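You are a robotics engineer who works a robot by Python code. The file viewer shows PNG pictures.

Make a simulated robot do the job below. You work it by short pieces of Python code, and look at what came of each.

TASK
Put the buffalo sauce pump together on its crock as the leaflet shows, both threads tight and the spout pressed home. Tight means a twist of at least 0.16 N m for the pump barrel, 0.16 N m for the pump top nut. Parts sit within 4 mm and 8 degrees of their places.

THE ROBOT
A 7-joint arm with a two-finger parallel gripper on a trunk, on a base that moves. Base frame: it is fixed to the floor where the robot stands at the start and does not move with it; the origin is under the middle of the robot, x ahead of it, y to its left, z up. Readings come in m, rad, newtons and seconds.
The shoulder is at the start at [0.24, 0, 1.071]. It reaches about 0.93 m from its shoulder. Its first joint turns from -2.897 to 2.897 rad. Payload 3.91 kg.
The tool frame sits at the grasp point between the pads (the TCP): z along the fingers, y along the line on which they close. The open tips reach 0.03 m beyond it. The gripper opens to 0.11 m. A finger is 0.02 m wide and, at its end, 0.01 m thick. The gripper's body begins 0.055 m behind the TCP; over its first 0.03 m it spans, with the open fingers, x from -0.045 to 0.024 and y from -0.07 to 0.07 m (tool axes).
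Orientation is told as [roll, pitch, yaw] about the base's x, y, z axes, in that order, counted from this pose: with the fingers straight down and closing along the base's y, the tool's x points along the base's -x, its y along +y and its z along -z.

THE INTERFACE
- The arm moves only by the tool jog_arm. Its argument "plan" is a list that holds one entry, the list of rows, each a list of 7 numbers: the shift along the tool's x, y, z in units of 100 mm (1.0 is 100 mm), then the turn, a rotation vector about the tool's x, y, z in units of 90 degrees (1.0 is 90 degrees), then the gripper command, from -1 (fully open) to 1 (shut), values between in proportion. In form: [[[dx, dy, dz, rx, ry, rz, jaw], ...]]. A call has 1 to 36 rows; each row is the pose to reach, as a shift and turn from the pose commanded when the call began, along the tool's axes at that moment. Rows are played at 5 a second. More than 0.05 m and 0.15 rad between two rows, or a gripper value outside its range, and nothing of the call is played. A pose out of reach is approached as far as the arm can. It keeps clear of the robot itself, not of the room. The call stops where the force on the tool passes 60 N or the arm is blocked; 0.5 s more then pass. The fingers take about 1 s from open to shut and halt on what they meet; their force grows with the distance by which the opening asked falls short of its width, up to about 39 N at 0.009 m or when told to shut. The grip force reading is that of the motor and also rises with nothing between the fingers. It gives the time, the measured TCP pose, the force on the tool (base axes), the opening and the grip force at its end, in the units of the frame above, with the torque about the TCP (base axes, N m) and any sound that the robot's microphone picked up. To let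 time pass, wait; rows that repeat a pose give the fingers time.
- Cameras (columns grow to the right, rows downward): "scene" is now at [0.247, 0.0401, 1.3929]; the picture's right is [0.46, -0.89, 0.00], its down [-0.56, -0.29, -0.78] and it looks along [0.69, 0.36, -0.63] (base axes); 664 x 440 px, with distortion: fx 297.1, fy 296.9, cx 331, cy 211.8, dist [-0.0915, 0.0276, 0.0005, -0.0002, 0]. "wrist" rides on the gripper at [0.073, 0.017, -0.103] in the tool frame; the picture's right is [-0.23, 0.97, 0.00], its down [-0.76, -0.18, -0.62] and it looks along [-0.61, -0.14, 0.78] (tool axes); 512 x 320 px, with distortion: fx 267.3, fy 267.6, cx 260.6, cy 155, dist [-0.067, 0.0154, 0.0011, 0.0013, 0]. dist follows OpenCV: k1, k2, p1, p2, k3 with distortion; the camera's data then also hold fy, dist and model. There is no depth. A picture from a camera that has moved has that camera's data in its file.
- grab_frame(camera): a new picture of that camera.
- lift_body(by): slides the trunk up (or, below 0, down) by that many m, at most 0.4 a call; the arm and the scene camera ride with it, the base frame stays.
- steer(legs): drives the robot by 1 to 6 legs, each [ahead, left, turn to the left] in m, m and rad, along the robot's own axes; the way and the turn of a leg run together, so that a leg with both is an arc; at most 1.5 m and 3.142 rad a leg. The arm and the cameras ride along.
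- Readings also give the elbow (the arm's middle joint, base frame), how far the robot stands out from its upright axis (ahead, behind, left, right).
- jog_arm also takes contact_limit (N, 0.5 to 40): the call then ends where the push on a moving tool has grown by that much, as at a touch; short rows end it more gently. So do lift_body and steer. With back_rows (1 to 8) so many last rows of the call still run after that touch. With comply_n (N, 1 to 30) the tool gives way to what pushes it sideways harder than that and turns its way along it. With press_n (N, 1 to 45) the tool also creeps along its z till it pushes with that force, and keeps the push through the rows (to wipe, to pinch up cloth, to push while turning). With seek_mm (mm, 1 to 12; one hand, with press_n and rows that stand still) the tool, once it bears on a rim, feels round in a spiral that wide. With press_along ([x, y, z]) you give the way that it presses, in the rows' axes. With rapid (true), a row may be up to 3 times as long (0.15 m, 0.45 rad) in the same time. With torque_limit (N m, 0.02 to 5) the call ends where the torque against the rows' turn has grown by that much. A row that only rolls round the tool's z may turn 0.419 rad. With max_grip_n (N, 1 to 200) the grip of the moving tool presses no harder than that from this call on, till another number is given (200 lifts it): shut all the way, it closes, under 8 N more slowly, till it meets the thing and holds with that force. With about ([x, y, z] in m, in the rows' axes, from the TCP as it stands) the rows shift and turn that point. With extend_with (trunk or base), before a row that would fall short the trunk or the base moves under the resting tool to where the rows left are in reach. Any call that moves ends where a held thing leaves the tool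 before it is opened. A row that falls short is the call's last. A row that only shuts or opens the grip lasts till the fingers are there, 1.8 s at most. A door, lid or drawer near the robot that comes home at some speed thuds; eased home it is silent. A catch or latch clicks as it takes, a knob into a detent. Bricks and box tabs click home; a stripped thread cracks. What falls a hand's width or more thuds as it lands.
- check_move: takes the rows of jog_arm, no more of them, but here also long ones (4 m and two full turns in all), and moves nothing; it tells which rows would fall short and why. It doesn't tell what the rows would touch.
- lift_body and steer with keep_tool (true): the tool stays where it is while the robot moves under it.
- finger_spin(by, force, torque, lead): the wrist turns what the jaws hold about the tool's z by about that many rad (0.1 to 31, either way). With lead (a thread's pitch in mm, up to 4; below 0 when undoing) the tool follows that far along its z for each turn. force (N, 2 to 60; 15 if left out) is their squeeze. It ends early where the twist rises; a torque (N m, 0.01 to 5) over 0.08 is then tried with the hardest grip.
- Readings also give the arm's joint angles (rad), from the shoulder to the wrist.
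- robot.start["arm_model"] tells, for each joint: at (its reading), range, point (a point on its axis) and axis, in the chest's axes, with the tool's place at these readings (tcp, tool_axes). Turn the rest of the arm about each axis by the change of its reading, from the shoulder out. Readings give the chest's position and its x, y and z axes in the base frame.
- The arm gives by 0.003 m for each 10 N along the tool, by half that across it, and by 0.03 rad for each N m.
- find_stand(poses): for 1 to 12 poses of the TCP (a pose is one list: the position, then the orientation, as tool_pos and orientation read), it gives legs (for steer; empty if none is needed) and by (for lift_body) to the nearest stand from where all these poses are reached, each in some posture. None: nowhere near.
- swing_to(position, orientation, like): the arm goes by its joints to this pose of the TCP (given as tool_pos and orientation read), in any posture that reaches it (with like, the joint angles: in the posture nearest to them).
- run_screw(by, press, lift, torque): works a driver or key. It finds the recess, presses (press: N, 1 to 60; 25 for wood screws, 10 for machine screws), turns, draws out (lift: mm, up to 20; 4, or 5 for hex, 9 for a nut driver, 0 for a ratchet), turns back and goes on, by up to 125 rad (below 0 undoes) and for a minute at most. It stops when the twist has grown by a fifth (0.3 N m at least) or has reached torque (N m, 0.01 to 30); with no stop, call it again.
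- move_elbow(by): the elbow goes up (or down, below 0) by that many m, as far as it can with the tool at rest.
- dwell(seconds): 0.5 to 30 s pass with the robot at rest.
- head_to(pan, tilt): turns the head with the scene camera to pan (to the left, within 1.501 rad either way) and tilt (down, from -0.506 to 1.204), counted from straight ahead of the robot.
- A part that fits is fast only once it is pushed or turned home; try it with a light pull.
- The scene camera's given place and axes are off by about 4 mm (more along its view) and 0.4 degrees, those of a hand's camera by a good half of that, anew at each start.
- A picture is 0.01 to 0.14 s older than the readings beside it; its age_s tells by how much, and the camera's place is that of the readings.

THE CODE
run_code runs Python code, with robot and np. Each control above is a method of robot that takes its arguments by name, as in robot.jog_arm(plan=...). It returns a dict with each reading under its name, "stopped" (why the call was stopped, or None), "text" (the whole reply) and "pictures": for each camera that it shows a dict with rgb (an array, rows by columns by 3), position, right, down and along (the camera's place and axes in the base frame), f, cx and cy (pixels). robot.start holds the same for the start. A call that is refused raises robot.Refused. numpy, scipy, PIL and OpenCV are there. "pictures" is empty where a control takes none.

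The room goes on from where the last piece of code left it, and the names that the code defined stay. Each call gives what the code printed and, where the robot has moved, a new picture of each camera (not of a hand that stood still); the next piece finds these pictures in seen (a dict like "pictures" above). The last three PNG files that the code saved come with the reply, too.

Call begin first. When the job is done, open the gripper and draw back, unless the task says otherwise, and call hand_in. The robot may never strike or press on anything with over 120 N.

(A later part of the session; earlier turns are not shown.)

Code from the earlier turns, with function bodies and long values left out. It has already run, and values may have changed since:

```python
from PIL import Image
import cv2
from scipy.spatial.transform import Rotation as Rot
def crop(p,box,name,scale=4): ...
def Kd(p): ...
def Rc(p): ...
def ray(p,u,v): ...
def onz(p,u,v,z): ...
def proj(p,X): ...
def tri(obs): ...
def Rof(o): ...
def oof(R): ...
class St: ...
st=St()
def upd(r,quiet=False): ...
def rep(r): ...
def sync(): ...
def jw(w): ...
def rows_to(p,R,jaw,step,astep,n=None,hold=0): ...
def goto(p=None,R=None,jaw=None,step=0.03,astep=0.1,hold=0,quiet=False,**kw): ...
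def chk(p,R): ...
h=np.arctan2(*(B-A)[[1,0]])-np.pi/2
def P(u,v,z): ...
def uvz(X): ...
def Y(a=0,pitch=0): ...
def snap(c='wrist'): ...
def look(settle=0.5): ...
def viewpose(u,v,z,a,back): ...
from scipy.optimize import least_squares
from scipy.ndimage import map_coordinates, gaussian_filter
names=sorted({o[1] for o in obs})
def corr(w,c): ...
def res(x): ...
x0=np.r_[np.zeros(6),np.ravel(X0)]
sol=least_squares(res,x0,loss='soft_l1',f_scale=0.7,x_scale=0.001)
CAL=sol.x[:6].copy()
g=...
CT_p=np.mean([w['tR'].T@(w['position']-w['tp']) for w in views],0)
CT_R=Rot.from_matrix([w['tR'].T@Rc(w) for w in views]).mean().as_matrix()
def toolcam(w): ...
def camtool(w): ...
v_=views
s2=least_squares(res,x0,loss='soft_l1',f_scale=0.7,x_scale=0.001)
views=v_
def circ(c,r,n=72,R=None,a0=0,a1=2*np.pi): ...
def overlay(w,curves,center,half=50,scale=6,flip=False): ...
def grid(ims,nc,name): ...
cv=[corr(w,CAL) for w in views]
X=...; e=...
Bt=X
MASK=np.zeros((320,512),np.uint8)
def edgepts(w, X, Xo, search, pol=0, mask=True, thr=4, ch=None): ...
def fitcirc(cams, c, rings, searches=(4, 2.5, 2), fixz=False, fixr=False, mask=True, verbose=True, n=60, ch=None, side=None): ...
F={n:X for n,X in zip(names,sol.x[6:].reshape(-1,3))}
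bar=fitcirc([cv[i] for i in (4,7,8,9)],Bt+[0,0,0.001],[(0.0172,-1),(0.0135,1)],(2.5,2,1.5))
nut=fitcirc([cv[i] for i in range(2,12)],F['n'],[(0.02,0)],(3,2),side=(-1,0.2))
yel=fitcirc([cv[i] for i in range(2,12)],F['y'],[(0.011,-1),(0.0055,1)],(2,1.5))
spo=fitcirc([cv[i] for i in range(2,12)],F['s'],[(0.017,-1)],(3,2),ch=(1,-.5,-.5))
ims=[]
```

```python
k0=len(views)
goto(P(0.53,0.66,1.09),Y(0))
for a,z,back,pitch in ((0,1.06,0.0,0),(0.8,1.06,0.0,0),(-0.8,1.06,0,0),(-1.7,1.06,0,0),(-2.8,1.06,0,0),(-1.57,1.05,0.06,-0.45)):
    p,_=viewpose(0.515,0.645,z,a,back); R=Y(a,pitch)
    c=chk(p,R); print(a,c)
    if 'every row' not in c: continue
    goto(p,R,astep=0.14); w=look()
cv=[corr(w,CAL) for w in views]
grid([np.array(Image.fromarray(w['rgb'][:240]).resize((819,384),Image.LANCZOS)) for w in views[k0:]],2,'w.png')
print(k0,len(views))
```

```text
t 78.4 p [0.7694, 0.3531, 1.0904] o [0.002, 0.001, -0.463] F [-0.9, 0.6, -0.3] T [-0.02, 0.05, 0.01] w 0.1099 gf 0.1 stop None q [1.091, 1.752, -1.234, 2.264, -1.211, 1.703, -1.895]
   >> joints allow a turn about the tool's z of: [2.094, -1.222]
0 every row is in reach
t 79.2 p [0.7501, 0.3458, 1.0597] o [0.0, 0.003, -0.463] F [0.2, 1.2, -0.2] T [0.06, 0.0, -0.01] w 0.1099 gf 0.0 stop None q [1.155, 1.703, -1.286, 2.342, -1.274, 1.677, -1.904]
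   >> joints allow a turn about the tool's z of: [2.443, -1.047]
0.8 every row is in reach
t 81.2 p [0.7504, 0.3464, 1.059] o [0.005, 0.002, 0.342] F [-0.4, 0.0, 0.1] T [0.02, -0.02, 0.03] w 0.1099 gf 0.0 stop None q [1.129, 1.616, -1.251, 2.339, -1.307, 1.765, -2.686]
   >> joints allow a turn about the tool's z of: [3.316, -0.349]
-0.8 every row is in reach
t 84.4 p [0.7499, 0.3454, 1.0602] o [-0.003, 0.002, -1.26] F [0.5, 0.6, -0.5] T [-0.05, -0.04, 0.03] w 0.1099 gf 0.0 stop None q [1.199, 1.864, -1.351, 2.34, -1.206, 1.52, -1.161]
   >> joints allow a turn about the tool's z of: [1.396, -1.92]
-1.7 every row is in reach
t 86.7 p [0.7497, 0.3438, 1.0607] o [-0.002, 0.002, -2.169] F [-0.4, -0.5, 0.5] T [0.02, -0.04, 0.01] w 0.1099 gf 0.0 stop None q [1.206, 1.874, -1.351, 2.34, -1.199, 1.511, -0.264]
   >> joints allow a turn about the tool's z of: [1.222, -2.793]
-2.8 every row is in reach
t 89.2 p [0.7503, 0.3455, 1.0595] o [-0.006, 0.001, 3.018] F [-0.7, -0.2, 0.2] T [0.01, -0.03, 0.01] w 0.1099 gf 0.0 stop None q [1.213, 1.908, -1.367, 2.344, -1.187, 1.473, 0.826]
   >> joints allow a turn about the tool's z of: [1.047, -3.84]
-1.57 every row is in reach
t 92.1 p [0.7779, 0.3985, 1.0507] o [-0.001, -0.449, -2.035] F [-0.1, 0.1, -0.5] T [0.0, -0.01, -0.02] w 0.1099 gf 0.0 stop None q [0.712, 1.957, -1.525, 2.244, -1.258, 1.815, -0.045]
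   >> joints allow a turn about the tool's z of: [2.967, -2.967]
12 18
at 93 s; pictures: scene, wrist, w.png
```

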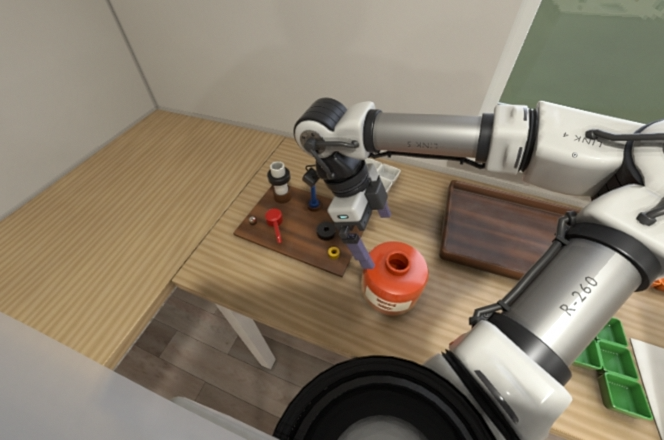

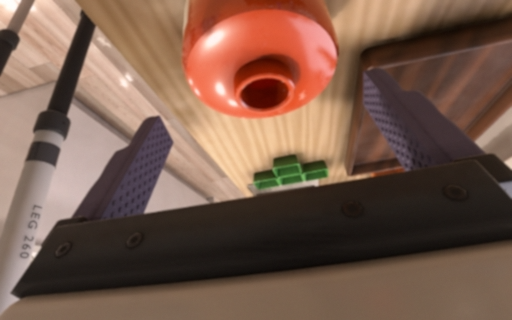

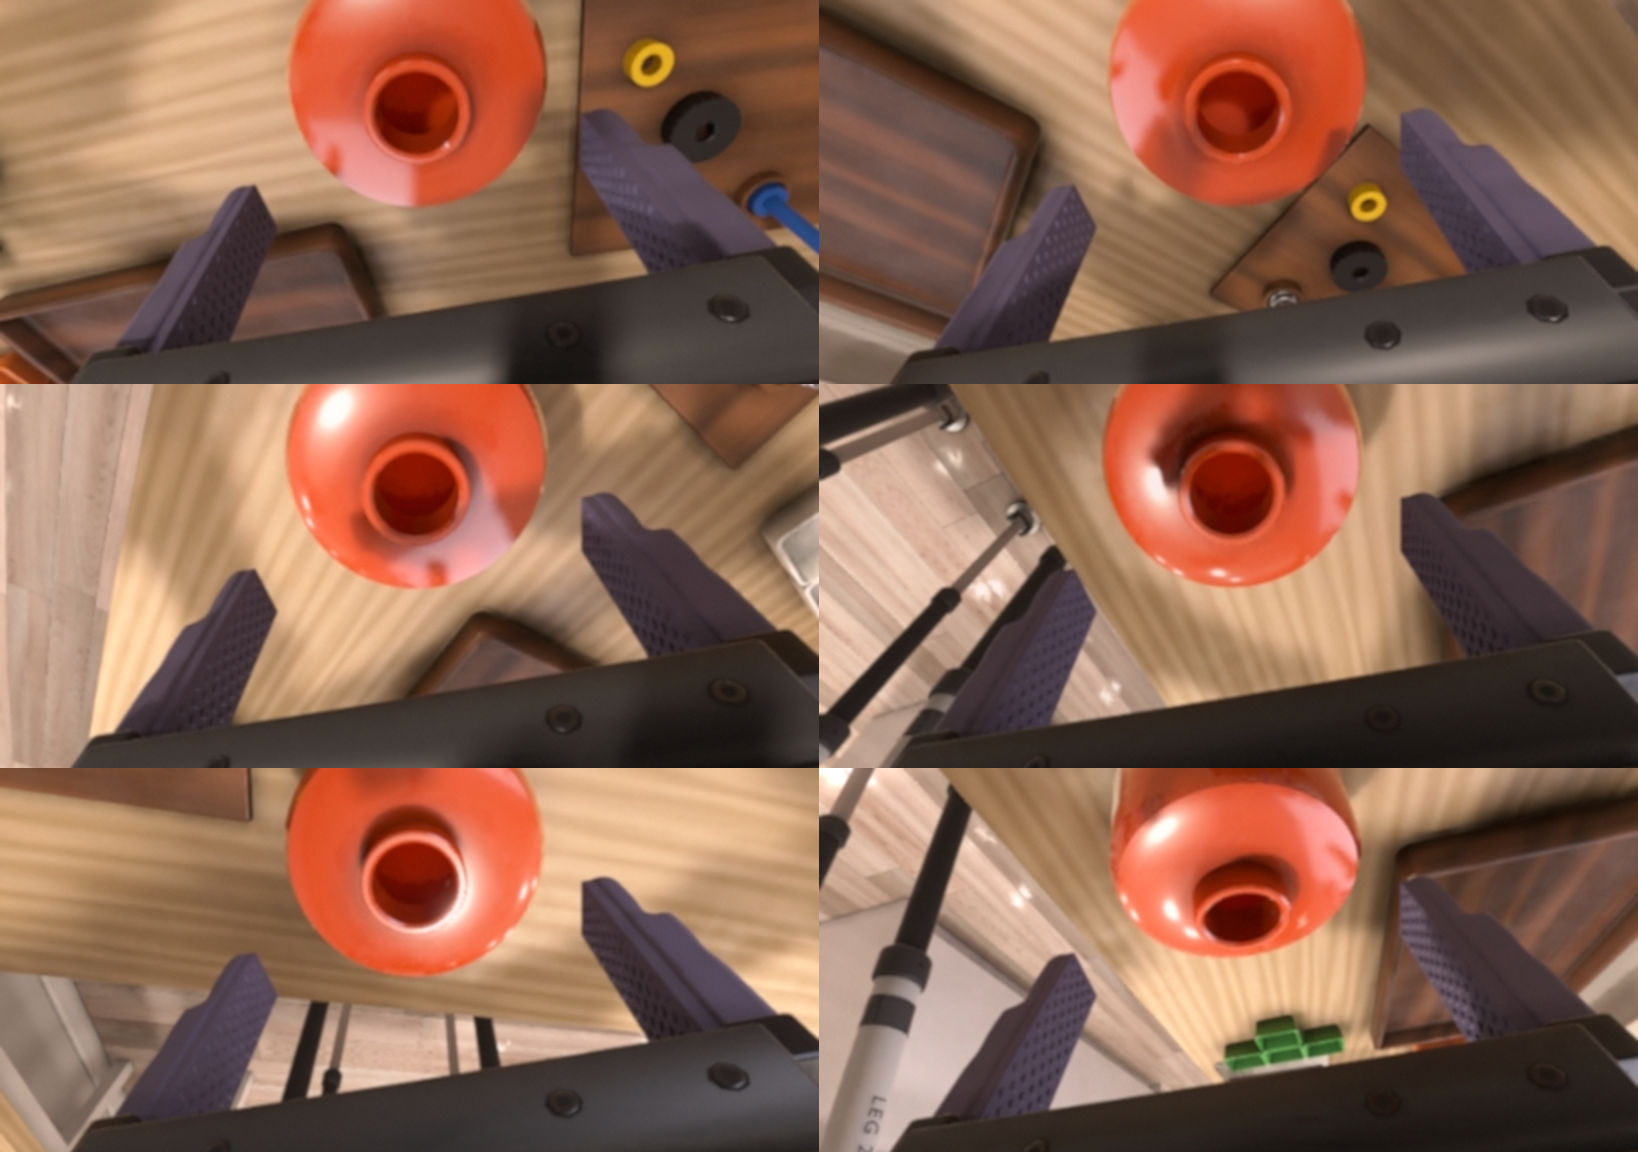

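```python
X,e=tri([(cv[12],419/1.6,110/1.6),(cv[13],(1239-819.2)/1.6,108/1.6),(cv[14],416/1.6,(492-384)/1.6),(cv[15],(1231-819.2)/1.6,(491-384)/1.6),(cv[16],414/1.6,(882-768)/1.6),(cv[17],(1243-819.2)/1.6,(917-768)/1.6)]);print(uvz(X),e)
neck=fitcirc(cv[12:18],X,[(0.0195,1)],(3,2,2))
for i in range(12,18): fitcirc([cv[i]],neck[:3],[(neck[3],1)],(2,2),fixz=True)
ims=[overlay(cv[i],[circ(neck[:3],neck[3],30),circ(neck[:3],0.0235,30),circ(neck[:3]-[0,0,0.016],0.0235,30)],proj(cv[i],neck[:3]),48,5) for i in range(12,18)]
b=bar[:3]
for i in (7,8,9):
    c=[circ(b-[0,0,0.026],0.0175,36),circ(b-[0,0,0.028],0.029,36),circ(b-[0,0,0.043],0.029,36),circ(b-[0,0,0.09],0.0165,36),circ(b-[0,0,0.116],0.022,36)]
    ims.append(overlay(cv[i],c,proj(cv[i],b-[0,0,0.055]),60,4))
grid(ims,3,'o.png')
```

```text
[0.5134 0.6469 0.9705] [0.0017, 0.0027, 0.0004, 0.0015, 0.001, 0.0026]
c [0.5138 0.6464 0.9725] r [0.0194] n 322 mad 0.48
c [0.514  0.6466 0.9725] r [0.0195] n 61 mad 0.2
c [0.5127 0.6461 0.9725] r [0.0193] n 61 mad 0.17
c [0.5138 0.6462 0.9725] r [0.0193] n 57 mad 0.08
c [0.5141 0.6472 0.9725] r [0.0192] n 61 mad 0.17
c [0.5129 0.6461 0.9725] r [0.0201] n 61 mad 0.2
c [0.5137 0.6441 0.9725] r [0.019] n 58 mad 0.17
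at 93 s; pictures: o.png
```

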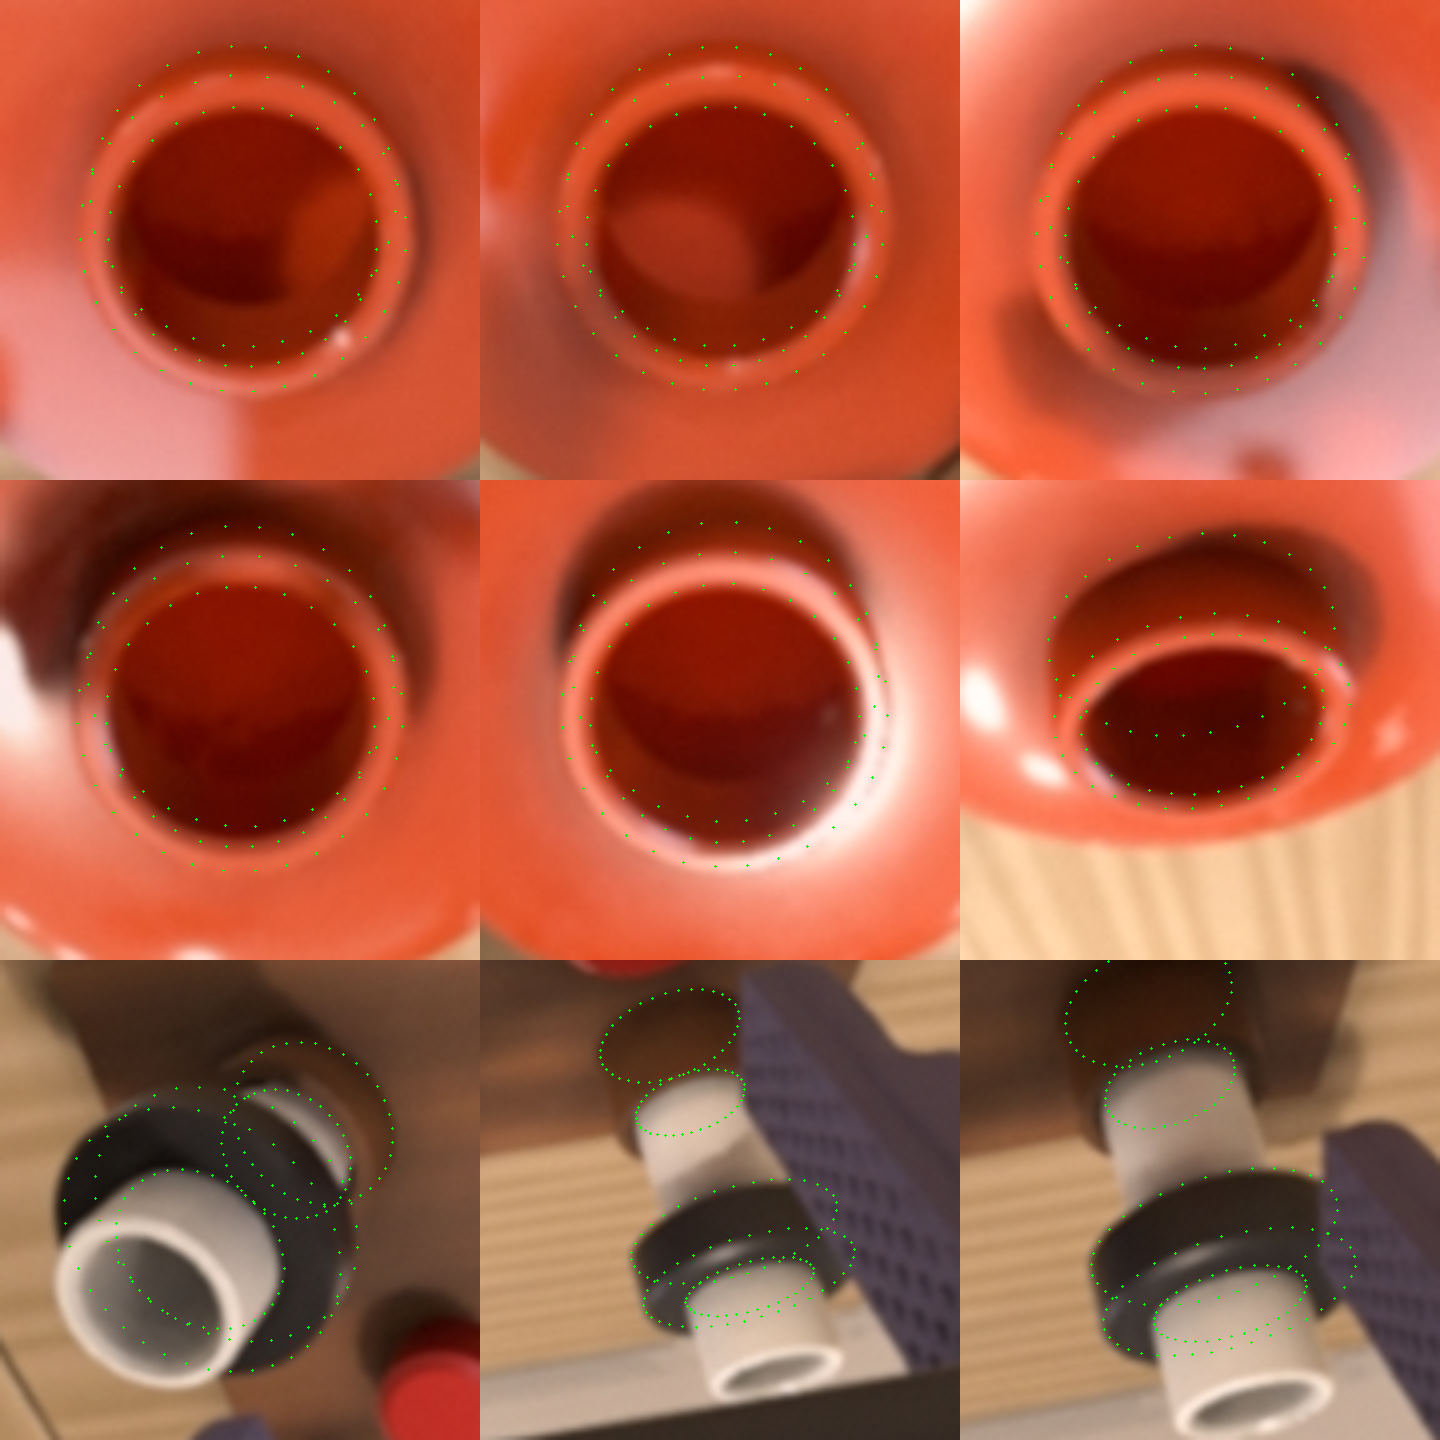

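```python
goto(P(0.55,0.75,1.10),Y(-0.5),astep=0.14)
bu,bv,_=uvz(bar[:3])
goto(P(bu,bv,1.05),Y(0),astep=0.14)
w=look(); wc=corr(w,CAL); tp,tR=camtool(w); print(uvz(tp),oof(tR),uvz(st.p))
def fingers(tp,tR,wd):
    out=[]
    for sy in (-1,1):
        for sx in (-1,1): out.append(tp+np.array([[sx*0.01,sy*wd/2,z] for z in np.linspace(-0.02,0.03,11)])@tR.T)
        out.append(tp+np.array([[x,sy*wd/2,0.03] for x in np.linspace(-0.01,0.01,9)])@tR.T)
    return out
fg=fingers(tp,tR,0.11)
x=fitcirc([wc],bar[:3],[(bar[3],-1),(bar[4],1)],(2.5,2),fixz=True)
grid([overlay(wc,fg,(150,150),60,5),overlay(wc,[circ(bar[:3],bar[3]),circ(bar[:3],bar[4])],proj(wc,bar[:3]),60,5),overlay(wc,fg,(395,110),60,5)],3,'o.png')
```

```text
t 94.7 p [0.8273, 0.4231, 1.0999] o [0.003, 0.004, -0.964] F [-0.1, -0.2, 0.2] T [-0.01, 0.01, 0.04] w 0.1099 gf 0.0 stop None q [0.792, 1.752, -1.248, 2.133, -1.239, 1.737, -1.225]
   >> joints allow a turn about the tool's z of: [4.363, -1.745]
t 97.1 p [1.0482, 0.5813, 1.0507] o [-0.003, 0.0, -0.469] F [-0.3, 0.0, 0.0] T [0.03, 0.01, 0.05] w 0.1099 gf 0.1 stop None q [0.033, 1.716, -1.496, 1.293, -1.452, 1.684, -1.847]
   >> joints allow a turn about the tool's z of: [4.887, -1.047]
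[0.6766 0.9915 1.0509] [-0.00343631 -0.00162322 -0.46016885] [0.6763 0.9907 1.0511]
c [0.6746 0.9909 0.9823] r [0.0178 0.0135] n 112 mad 0.26
at 98 s; pictures: scene, wrist, o.png
```

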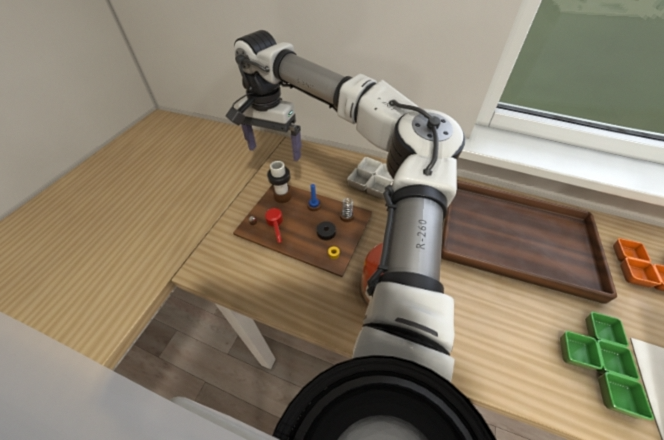

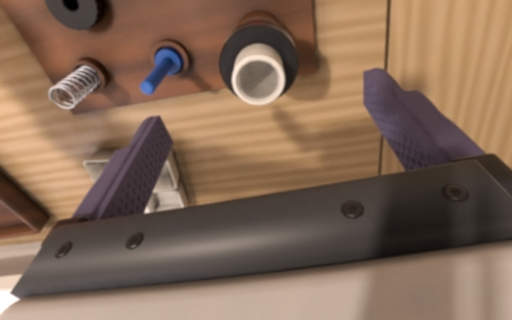

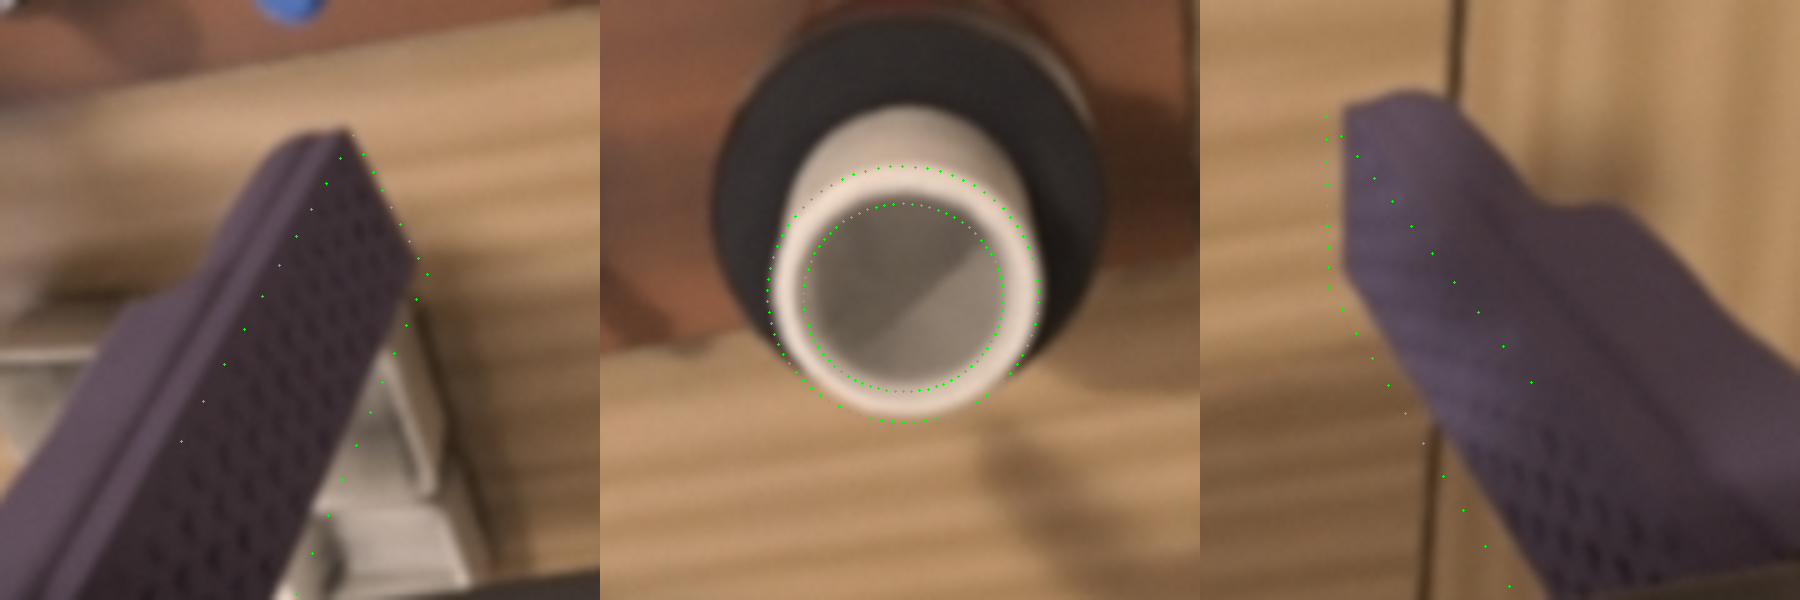

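```python
def avgcam(w,wt=0.42):
    t=toolcam(w); q=dict(w)
    q['position']=(1-wt)*np.array(w['position'])+wt*t['position']
    R=Rot.from_matrix([Rc(w),Rc(t)]).mean([1-wt,wt]).as_matrix(); q['right'],q['down'],q['along']=R.T
    q['ap'],q['aR']=camtool(q); return q
# joint edge BA
items=[('bar',bar[:3],[(bar[4],1)],(4,7,8,9,18),None),('nut',nut[:3],[(nut[3],0)],range(2,12),(-1,0.2)),('yel',yel[:3],[(yel[3],-1),(yel[4],1)],list(range(2,12))+[12,13],None),('neck',neck[:3],[(neck[3],1)],range(12,18),None)]
def edgeBA(base,cal):
    cs=[corr(w,cal) for w in base]; E=[]; x=list(cal); idx={}
    for nm,c,rings,vs,side in items:
        idx[nm]=len(x); x+=list(c)+[r for r,_ in rings]
        for i in vs:
            for j,(r_,pol) in enumerate(rings):
                e=edgepts(cs[i],circ(c,r_,40),circ(c,r_*1.05,40),2.5,pol)
                if side:
                    d=cs[i]['position'][:2]-c[:2]; d/=np.linalg.norm(d); e=[q for q in e if np.dot(d,[np.cos(q[0]*np.pi/20),np.sin(q[0]*np.pi/20)])<side[1]]
                if len(e)>8: E.append((i,nm,j,np.array([q[0] for q in e]),np.array([q[1] for q in e]),np.array([q[2] for q in e])))
    def f(x):
        cs={i:corr(base[i],x[:6]) for i in {e[0] for e in E}}
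        return np.concatenate([np.sum((proj(cs[i],circ(x[idx[nm]:idx[nm]+3],x[idx[nm]+3+j],40)[k])-p)*nr,1) for i,nm,j,k,p,nr in E]+[x[:3]/0.0025*2,x[3:6]/0.004*2])
    so=least_squares(f,np.array(x),loss='soft_l1',f_scale=0.7,x_scale=0.001)
    print('rms',np.sqrt(np.mean(so.fun**2)).round(3),'cal',so.x[:6].round(4),{nm:uvz(so.x[i:i+3]) for nm,i in idx.items()})
    return so.x,idx
for wt in (0,0.25,0.5,0.75):
    xx,idx=edgeBA([avgcam(w,wt) for w in views],CAL)
```

```text
rms 0.585 cal [-0.0002 -0.0001  0.0046 -0.0019  0.0029  0.0026] {'bar': array([0.6748, 0.9898, 0.9825]), 'nut': array([0.6018, 0.8314, 0.8849]), 'yel': array([0.5485, 0.7914, 0.882 ]), 'neck': array([0.5136, 0.6463, 0.974 ])}
rms 0.538 cal [-0.0003 -0.0001  0.0042 -0.0028  0.0031  0.0023] {'bar': array([0.6747, 0.9898, 0.983 ]), 'nut': array([0.6019, 0.8313, 0.8853]), 'yel': array([0.5486, 0.7913, 0.8824]), 'neck': array([0.5138, 0.6462, 0.9739])}
rms 0.54 cal [-0.0005  0.0003  0.0038 -0.0029  0.0036  0.0023] {'bar': array([0.6747, 0.9897, 0.9837]), 'nut': array([0.602 , 0.8313, 0.8859]), 'yel': array([0.5487, 0.7912, 0.8829]), 'neck': array([0.514 , 0.6461, 0.9744])}
rms 0.584 cal [-0.0006  0.0004  0.0033 -0.0036  0.0039  0.0019] {'bar': array([0.6748, 0.9897, 0.9842]), 'nut': array([0.6022, 0.8312, 0.8863]), 'yel': array([0.5487, 0.7911, 0.8833]), 'neck': array([0.5142, 0.646 , 0.9745])}
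at 98 s; pictures: none, as the robot has not moved
```

```python
xx,idx=edgeBA([avgcam(w,0.38) for w in views],CAL); CAL=xx[:6].copy()
BAR=xx[idx['bar']:idx['bar']+3]; NUT=xx[idx['nut']:idx['nut']+3]; YEL=xx[idx['yel']:idx['yel']+3]; NECK=xx[idx['neck']:idx['neck']+3]
def C(w): return corr(avgcam(w,0.38),CAL)
cv=[C(w) for w in views]
def see(settle=0.5,quiet=False):
    w=C(look(settle)); w['cp']=st.cp.copy(); w['cR']=st.cR.copy(); w['r']=st.last
    if not quiet: print('at',uvz(w['ap']),'-cmd',uvz(w['ap']-st.cp),'rot-cmd',Rot.from_matrix(w['aR']@st.cR.T).as_rotvec().round(4),'a',round(oof(w['aR'])[2]-h,3),'F',st.last.get('mean force'),'T',st.last['torque'],'w',st.last['gripper_width'],st.last['finger_force'])
    return w
def intool(w,X): return w['aR'].T@(np.array(X)-w['ap'])
def Z(X,z): return np.array([X[0],X[1],z])
goto(Z(BAR,1.02),Y(0),jaw=jw(0.08),hold=2,quiet=True); w=see()
goto(Z(BAR,0.973),Y(0),contact_limit=5,step=0.01); w=see()
x=fitcirc([w],BAR,[(0.0175,-1),(0.0137,1)],(4,2),fixz=True,mask=False); print(intool(w,x[:3]))
grid([overlay(w,[circ(x[:3],x[3]),circ(x[:3],x[4]),circ(x[:3]-[0,0,0.026],0.0295)]+fingers(w['ap'],w['aR'],st.last['gripper_width']),(260,130),130,4)],1,'o.png')
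```

```text
rms 0.533 cal [-0.0004  0.0001  0.004  -0.0028  0.0033  0.0023] {'bar': array([0.6747, 0.9897, 0.9834]), 'nut': array([0.602 , 0.8313, 0.8856]), 'yel': array([0.5486, 0.7913, 0.8826]), 'neck': array([0.5139, 0.6461, 0.9741])}
at [0.6745 0.9898 1.0203] -cmd [-0.0002  0.0001  0.0003] rot-cmd [-0.0027  0.0014  0.0043] a 0.004 F [-0.18, 0.13, 0.06] T [-0.01, 0.01, 0.0] w 0.0799 0.0
t 101.3 p [1.047, 0.5829, 0.9736] o [-0.003, -0.001, -0.46] F [-0.7, 0.3, -0.2] T [0.03, -0.01, 0.02] w 0.0799 gf 0.1 stop None q [0.049, 1.616, -1.574, 1.342, -1.525, 1.581, -1.833]
   >> joints allow a turn about the tool's z of: [4.887, -1.047]
at [0.674  0.9903 0.9734] -cmd [-0.0007  0.0006  0.0004] rot-cmd [-0.0034  0.0012  0.0042] a 0.004 F [0.24, 0.18, 0.0] T [0.0, 0.0, 0.0] w 0.0799 0.0
c [0.6745 0.99   0.9834] r [0.0176 0.0141] n 72 mad 0.24
[-0.00046628 -0.00032011 -0.01001455]
at 102 s; pictures: scene, wrist, o.png
```

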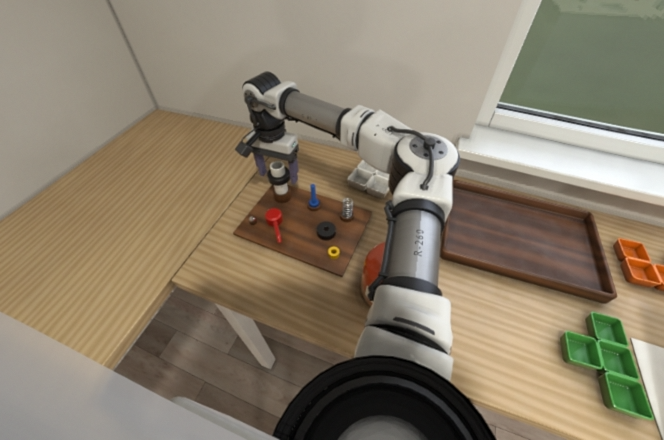

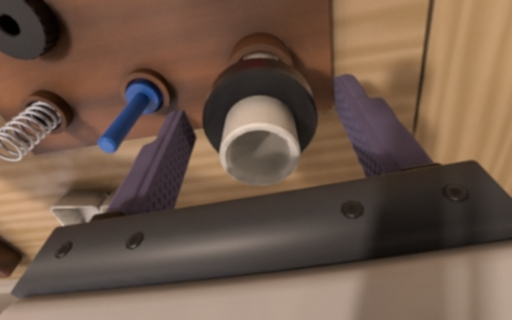

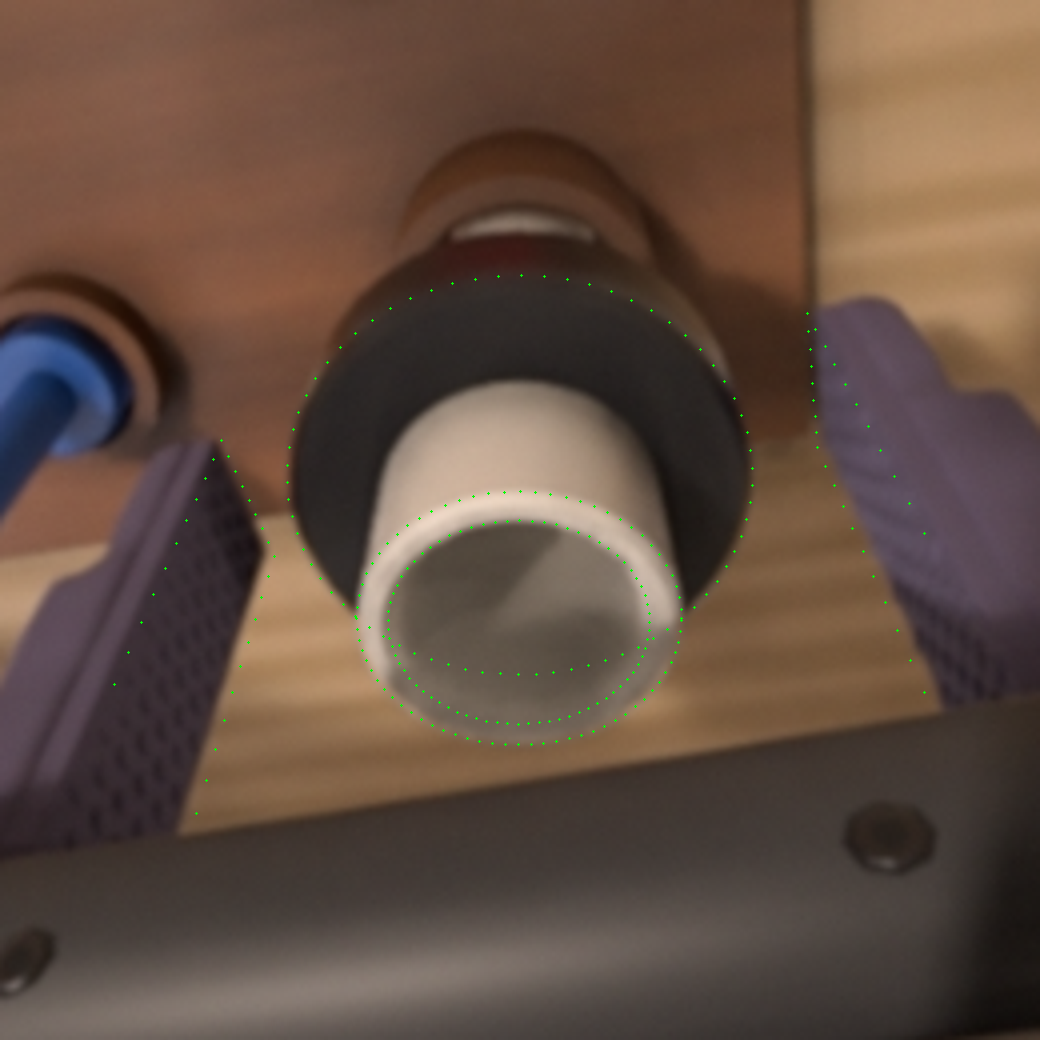

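```python
def grip(j=1,n=5,**kw):
    st.jaw=j
    r=robot.jog_arm(plan=[[[0,0,0,0,0,0,j]]*n],**kw); upd(r); return r
goto(st.cp+P(0.0004,-0.0003,0),quiet=True)
grip(jw(0.066),3)
grip(1,5,max_grip_n=25)
w=see()
goto(st.cp+[0,0,0.04],step=0.008,contact_limit=10); w=see()
x=fitcirc([w],w['ap']+w['aR']@[0,0,-0.01],[(0.0175,-1),(0.0137,1)],(4,2),fixz=True,mask=False); print(intool(w,x[:3]))
```

```text
t 103.3 p [1.0477, 0.5825, 0.9734] o [-0.003, -0.001, -0.46] F [-0.4, 0.3, 0.5] T [0.01, -0.01, 0.04] w 0.0659 gf 0.0 stop None q [0.047, 1.618, -1.574, 1.339, -1.525, 1.58, -1.836]
   >> mean force: [-0.16, -0.12, 0.0]
   >> joints allow a turn about the tool's z of: [4.887, -1.047]
t 105.1 p [1.0477, 0.5826, 0.9734] o [-0.001, -0.003, -0.46] F [-0.2, -0.1, 0.1] T [0.01, -0.04, -0.01] w 0.0583 gf 23.0 stop None q [0.047, 1.618, -1.574, 1.339, -1.527, 1.58, -1.836]
   >> mean force: [0.12, -0.15, 0.11]
   >> joints allow a turn about the tool's z of: [4.887, -1.047]
at [0.6752 0.9908 0.9732] -cmd [0.0001 0.0014 0.0002] rot-cmd [-0.0014 -0.0004  0.0054] a 0.005 F [0.01, -0.08, -0.13] T [0.02, 0.02, -0.01] w 0.0583 22.9
t 107.7 p [1.0477, 0.5834, 1.0135] o [-0.001, -0.003, -0.46] F [0.5, -0.8, -0.3] T [-0.02, -0.01, 0.01] w 0.0583 gf 23.4 stop None q [0.042, 1.669, -1.536, 1.325, -1.485, 1.63, -1.841]
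   >> joints allow a turn about the tool's z of: [4.887, -1.047]
at [0.6754 0.9907 1.0127] -cmd [ 0.0003  0.0013 -0.0003] rot-cmd [-0.0019 -0.0004  0.0047] a 0.005 F [-0.06, -0.17, -1.34] T [0.0, -0.02, 0.0] w 0.0583 22.8
c [0.6752 0.9907 1.0227] r [0.0177 0.0145] n 89 mad 0.39
[ 2.60797512e-04 -1.84990413e-05 -1.00002793e-02]
at 108 s; pictures: scene, wrist
```

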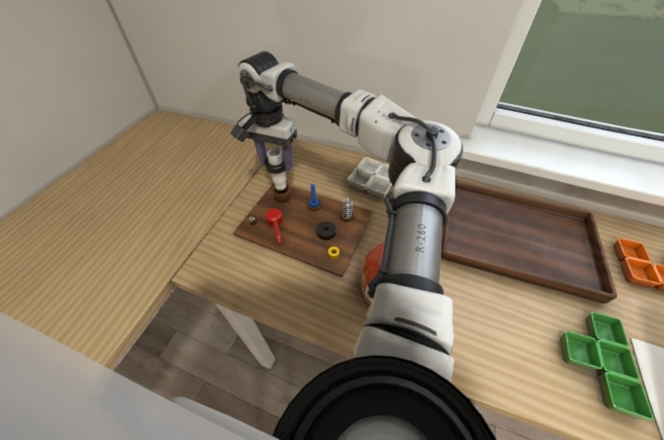

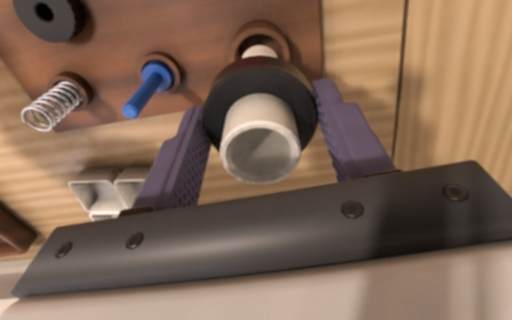

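```python
goto(Z(st.cp,1.12),step=0.02,quiet=True)
goto(Z(NECK,1.12),Y(0),step=0.025); w=see()
r=robot.head_to(pan=0.1,tilt=0.95)
goto(Z(NECK,1.095),Y(0),step=0.01,contact_limit=4); w=see()
s=snap('scene')
x=fitcirc([w],w['ap']+w['aR']@[0,0,-0.01],[(0.0175,-1),(0.0137,1)],(4,2),fixz=True,mask=False); print(intool(w,x[:3]))
bot=w['ap']+w['aR']@[0,0,0.107]
grid([overlay(w,[circ(NECK,0.0195),circ(NECK,0.0237),circ(bot,0.012)],(260,90),90,4),overlay(s,[circ(NECK,0.0195,20),circ(bot,0.012,12)],proj(s,NECK+[0,0,0.04]),60,6)],2,'o.png')
```

```text
t 113.4 p [0.7478, 0.3455, 1.121] o [-0.001, -0.001, -0.46] F [0.3, -0.4, -0.4] T [0.02, 0.0, -0.03] w 0.0583 gf 22.9 stop None q [1.162, 1.803, -1.152, 2.274, -1.121, 1.726, -1.932]
   >> joints allow a turn about the tool's z of: [1.396, -1.047]
at [0.5138 0.6452 1.1203] -cmd [-0.0001 -0.0009  0.0003] rot-cmd [-0.0012  0.0007  0.005 ] a 0.005 F [-0.15, -0.12, -0.42] T [-0.02, 0.0, -0.03] w 0.0583 23.2
t 116.4 p [0.75, 0.3453, 1.0956] o [-0.001, -0.001, -0.46] F [0.3, -0.1, -1.2] T [-0.02, 0.0, 0.03] w 0.0583 gf 22.8 stop None q [1.161, 1.773, -1.208, 2.306, -1.176, 1.695, -1.922]
   >> joints allow a turn about the tool's z of: [1.571, -1.047]
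at [0.5141 0.6454 1.0954] -cmd [ 0.0001 -0.0008  0.0004] rot-cmd [-0.0024 -0.0002  0.004 ] a 0.004 F [-0.15, -0.08, -1.11] T [-0.02, -0.02, -0.01] w 0.0583 22.9
c [0.5144 0.6453 1.1054] r [0.0172 0.0148] n 97 mad 0.28
[-3.07187024e-04 -9.14762035e-05 -9.99942232e-03]
at 117 s; pictures: scene, wrist, o.png
```

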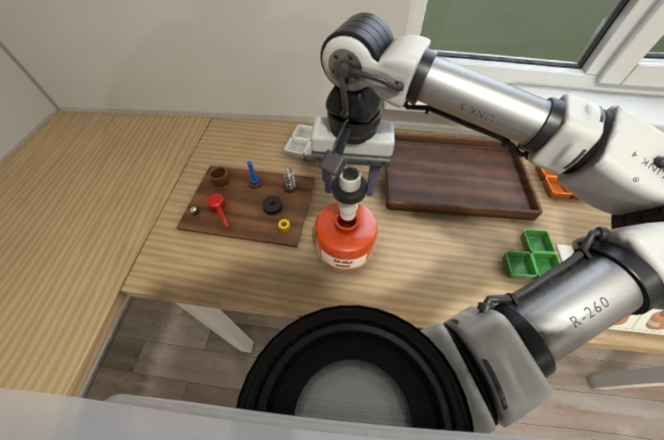

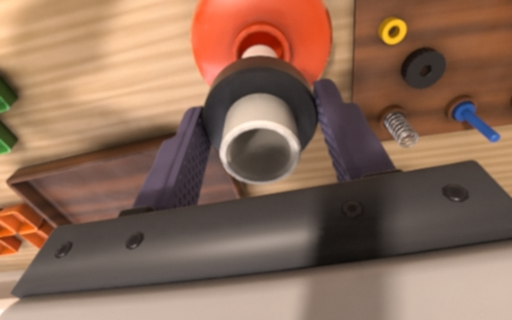

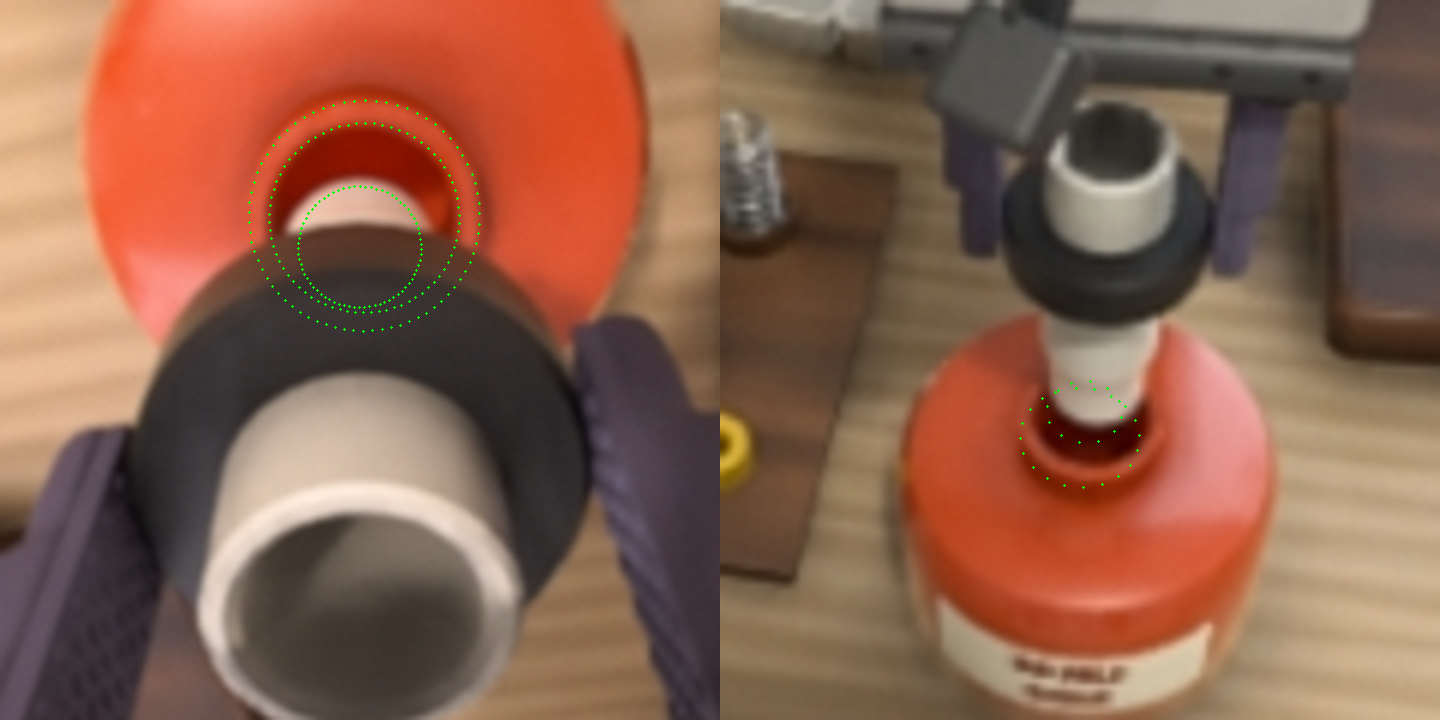

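```python
Sref=snap('scene')
off=P(0,0.0006,0)
goto(Z(NECK+off,1.095),Y(0.8),quiet=True); w=see()
r=goto(Z(NECK+off,1.015),step=0.008,contact_limit=4); w=see()
if not r['stopped']:
    r=goto(Z(NECK+off,0.99),step=0.0015,contact_limit=3); w=see()
crop(snap('scene'),(290,150,410,280),'s.png',6)
```

```text
at [0.5142 0.6461 1.0951] -cmd [ 0.0003 -0.0006  0.0001] rot-cmd [ 0.     -0.0023  0.0032] a 0.803 F [-0.51, -0.32, -0.89] T [0.02, -0.05, 0.02] w 0.0583 22.8
t 123.0 p [0.75, 0.3479, 1.0151] o [0.0, -0.002, 0.339] F [0.0, -1.0, -0.8] T [0.0, 0.0, -0.01] w 0.0583 gf 23.1 stop None q [1.152, 1.616, -1.391, 2.381, -1.41, 1.66, -2.686]
   >> joints allow a turn about the tool's z of: [4.887, -0.349]
at [0.5139 0.6472 1.0149] -cmd [ 0.      0.0005 -0.0001] rot-cmd [ 0.0001 -0.002   0.0032] a 0.803 F [-0.1, -0.5, -0.77] T [0.0, 0.02, 0.02] w 0.0583 22.8
t 125.2 p [0.7493, 0.3464, 1.0097] o [0.0, -0.002, 0.339] F [0.2, 0.3, 0.4] T [0.07, 0.09, 0.01] w 0.0583 gf 23.2 stop stopped in row 6: the force on the tool changed by as much as was asked; the commanded pose now lies on the row's line, as far along as the tool got q [1.157, 1.609, -1.408, 2.386, -1.426, 1.653, -2.688]
   >> joints allow a turn about the tool's z of: [5.76, -0.349]
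   >> stopped in row 6: the force on the tool changed by as much as was asked; the commanded pose now lies on the row's line, as far along as the tool got
at [0.5139 0.6464 1.0094] -cmd [-0.0005  0.0008 -0.0003] rot-cmd [-0.0008  0.0005 -0.0011] a 0.803 F [-0.67, -1.35, 0.59] T [0.09, -0.01, 0.03] w 0.0583 23.4
at 126 s; pictures: scene, wrist, s.png
```

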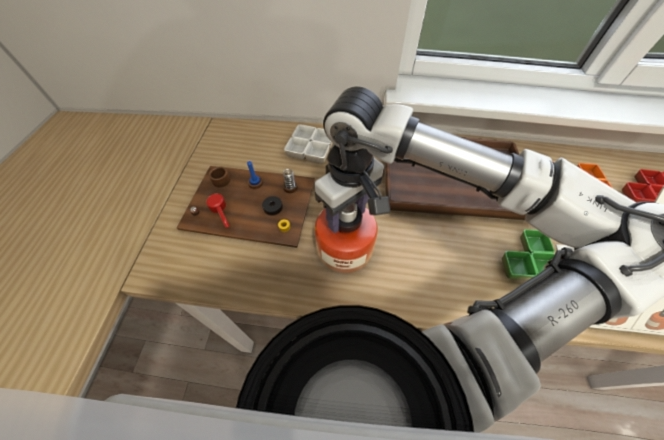

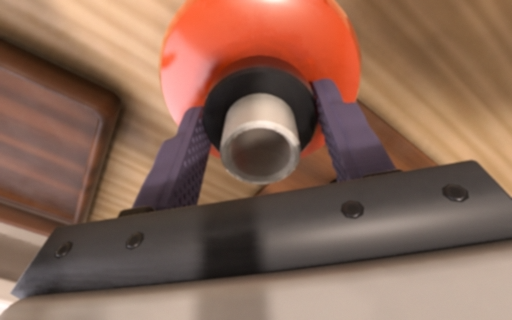

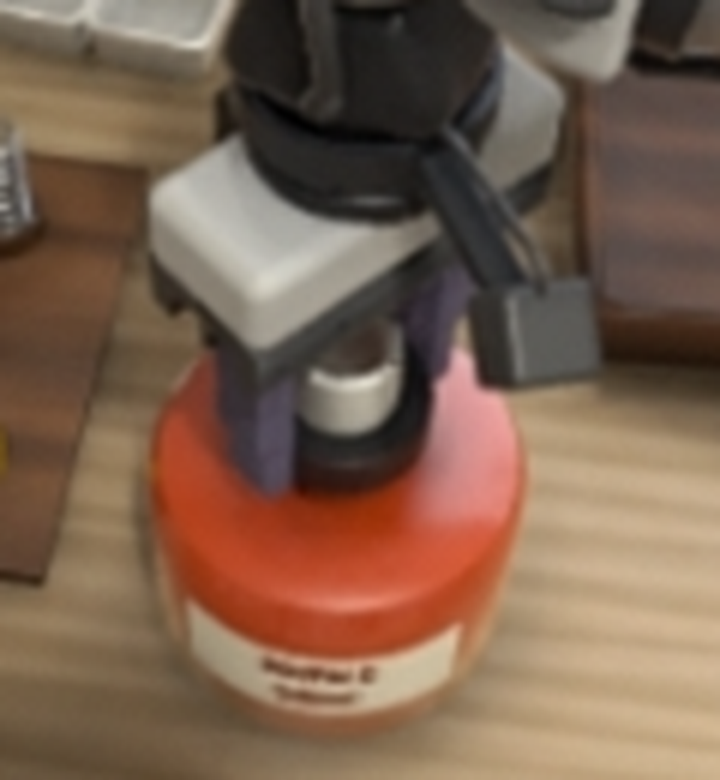

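```python
def goto(p=None,R=None,jaw=None,step=0.03,astep=0.1,hold=0,quiet=False,n=None,**kw):
    p=st.cp.copy() if p is None else np.array(p,float)
    R=st.cR.copy() if R is None else (Rof(R) if np.size(R)==3 else R)
    if jaw is not None: st.jaw=jaw
    while True:
        rows=rows_to(p,R,st.jaw,step,astep,hold=hold,n=n)
        part=len(rows)>36
        if part: rows=rows[:30]
        r=robot.jog_arm(plan=[rows],**kw); upd(r,True)
        l=np.array(rows[-1]); d=st.cR@l[:3]*0.1; rv=l[3:6]*np.pi/2
        short='out of reach' in r['text']
        if not(quiet or part) or r['stopped'] or short: rep(r)
        if short or 'comply_n' in kw or 'seek_mm' in kw: sync(); return r
        f=1.
        if r['stopped']:
            if np.linalg.norm(rv)>0.05 and np.linalg.norm(rv)*0.05>np.linalg.norm(d): 
                f=np.dot(Rot.from_matrix(st.cR.T@st.R).as_rotvec(),rv)/np.dot(rv,rv)
            elif np.linalg.norm(d)>1e-5: f=np.dot(st.p-st.cp,d)/np.dot(d,d)
        st.cp=st.cp+d*f; st.cR=st.cR@Rot.from_rotvec(rv*f).as_matrix()
        if 'press_n' in kw: st.cp[2]=st.p[2]-0.0003*r['wrist_force'][2]
        if r['stopped']: return r
        if np.linalg.norm(st.cp-st.p)>0.006: print('!! off by',st.cp-st.p)
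        if not part: return r
def feel(n=4):
    Fs=[];Ts=[]
    for i in range(n):
        r=robot.dwell(seconds=0.5); upd(r,True); Fs.append(r['mean force']); Ts.append(r['torque'])
    f=np.mean(Fs,0);t=np.mean(Ts,0); print('p',uvz(st.p),'F uvz',uvz(f).round(2),'T uvz',uvz(t).round(3)); return f,t
st.cp=Z(NECK+off,1.0096); st.cR=Y(0.8)
feel()
r=goto(n=8,press_n=5); feel(); w=see()
```

```text
p [0.5143 0.6458 1.0097] F uvz [ 0.8  -3.09  0.14] T uvz [ 0.026  0.032 -0.01 ]
t 129.6 p [0.7493, 0.3465, 1.0097] o [0.0, -0.002, 0.339] F [-2.0, -3.1, 2.1] T [0.08, 0.08, -0.02] w 0.0583 gf 22.8 stop None q [1.155, 1.609, -1.408, 2.386, -1.426, 1.653, -2.686]
   >> mean force: [-1.01, -3.59, 3.72]
   >> joints allow a turn about the tool's z of: [5.76, -0.349]
p [0.5143 0.6458 1.0097] F uvz [ 0.55 -3.32  2.75] T uvz [0.02  0.049 0.01 ]
at [0.5139 0.6464 1.0094] -cmd [-0.0001 -0.0003  0.0003] rot-cmd [-0.0002 -0.0013  0.003 ] a 0.803 F [-0.96, -3.39, 2.57] T [0.07, 0.05, -0.03] w 0.0583 23.6
at 132 s; pictures: scene, wrist
```

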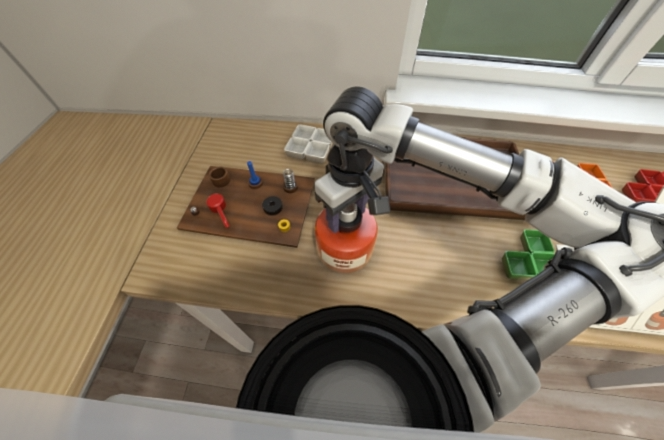

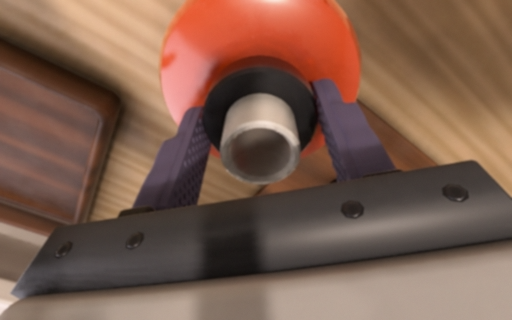

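```python
goto(st.cp+P(0.0001,-0.0005,0),n=2,quiet=True); feel(2)
def turn(ang,astep=0.1,dz=0,**kw):
    R=st.cR@Rot.from_rotvec([0,0,ang]).as_matrix()
    return goto(st.cp+[0,0,dz],R,astep=astep,**kw)
r=turn(1.5,press_n=4,torque_limit=0.12); feel(2); w=see()
```

```text
p [0.5143 0.6458 1.0097] F uvz [ 0.4  -0.77  2.34] T uvz [0.016 0.058 0.005]
t 137.1 p [0.7497, 0.3467, 1.0085] o [-0.001, -0.002, -1.165] F [1.3, 2.3, 3.8] T [-0.02, 0.02, 0.02] w 0.0583 gf 23.3 stop None q [1.169, 1.719, -1.454, 2.386, -1.386, 1.543, -1.201]
   >> joints allow a turn about the tool's z of: [4.189, -1.745]
p [0.5146 0.6461 1.0085] F uvz [0.16 2.92 2.9 ] T uvz [0.009 0.004 0.04 ]
at [0.5135 0.6458 1.0077] -cmd [-0.0005 -0.0004  0.0004] rot-cmd [-0.0017 -0.     -0.0008] a -0.701 F [1.16, 2.74, 2.98] T [-0.04, 0.04, 0.01] w 0.0583 23.5
at 139 s; pictures: scene, wrist
```

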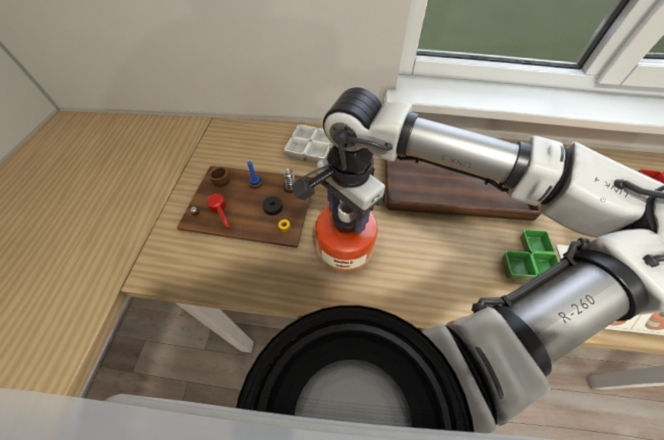

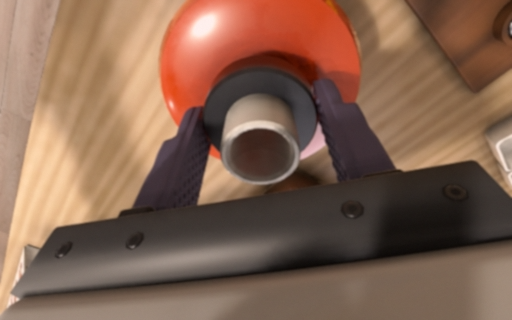

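```python
def inhand(w,z,rings,searches=(4,2,1.5),xy=(0,0),**kw):
    x=fitcirc([w],w['ap']+w['aR']@[xy[0],xy[1],z],rings,searches,mask=False,verbose=False,**kw); print('in tool',intool(w,x[:3]).round(4),'r',x[3:].round(4),'world',uvz(x[:3])); return x
ims=[]
for v in views[-5:]:
    w=C(v); x=inhand(w,-0.01,[(0.0175,-1),(0.0140,1)],fixz=True)
    ims.append(overlay(w,[circ(x[:3],x[3],30),circ(x[:3],x[4],30)],(260,120),80,3))
grid(ims,3,'o.png')
```

```text
in tool [ 0.0004  0.     -0.01  ] r [0.0177 0.0142] world [0.5139 0.6459 1.1051]
in tool [ 0.0004 -0.0001 -0.01  ] r [0.0177 0.0142] world [0.5137 0.6469 1.0249]
in tool [ 0.0004 -0.0002 -0.01  ] r [0.0177 0.0142] world [0.5137 0.646  1.0194]
in tool [ 0.0004 -0.0002 -0.01  ] r [0.0178 0.0143] world [0.5137 0.646  1.0194]
in tool [-0.0004 -0.     -0.01  ] r [0.0168 0.0149] world [0.5138 0.6455 1.0177]
at 139 s; pictures: o.png
```

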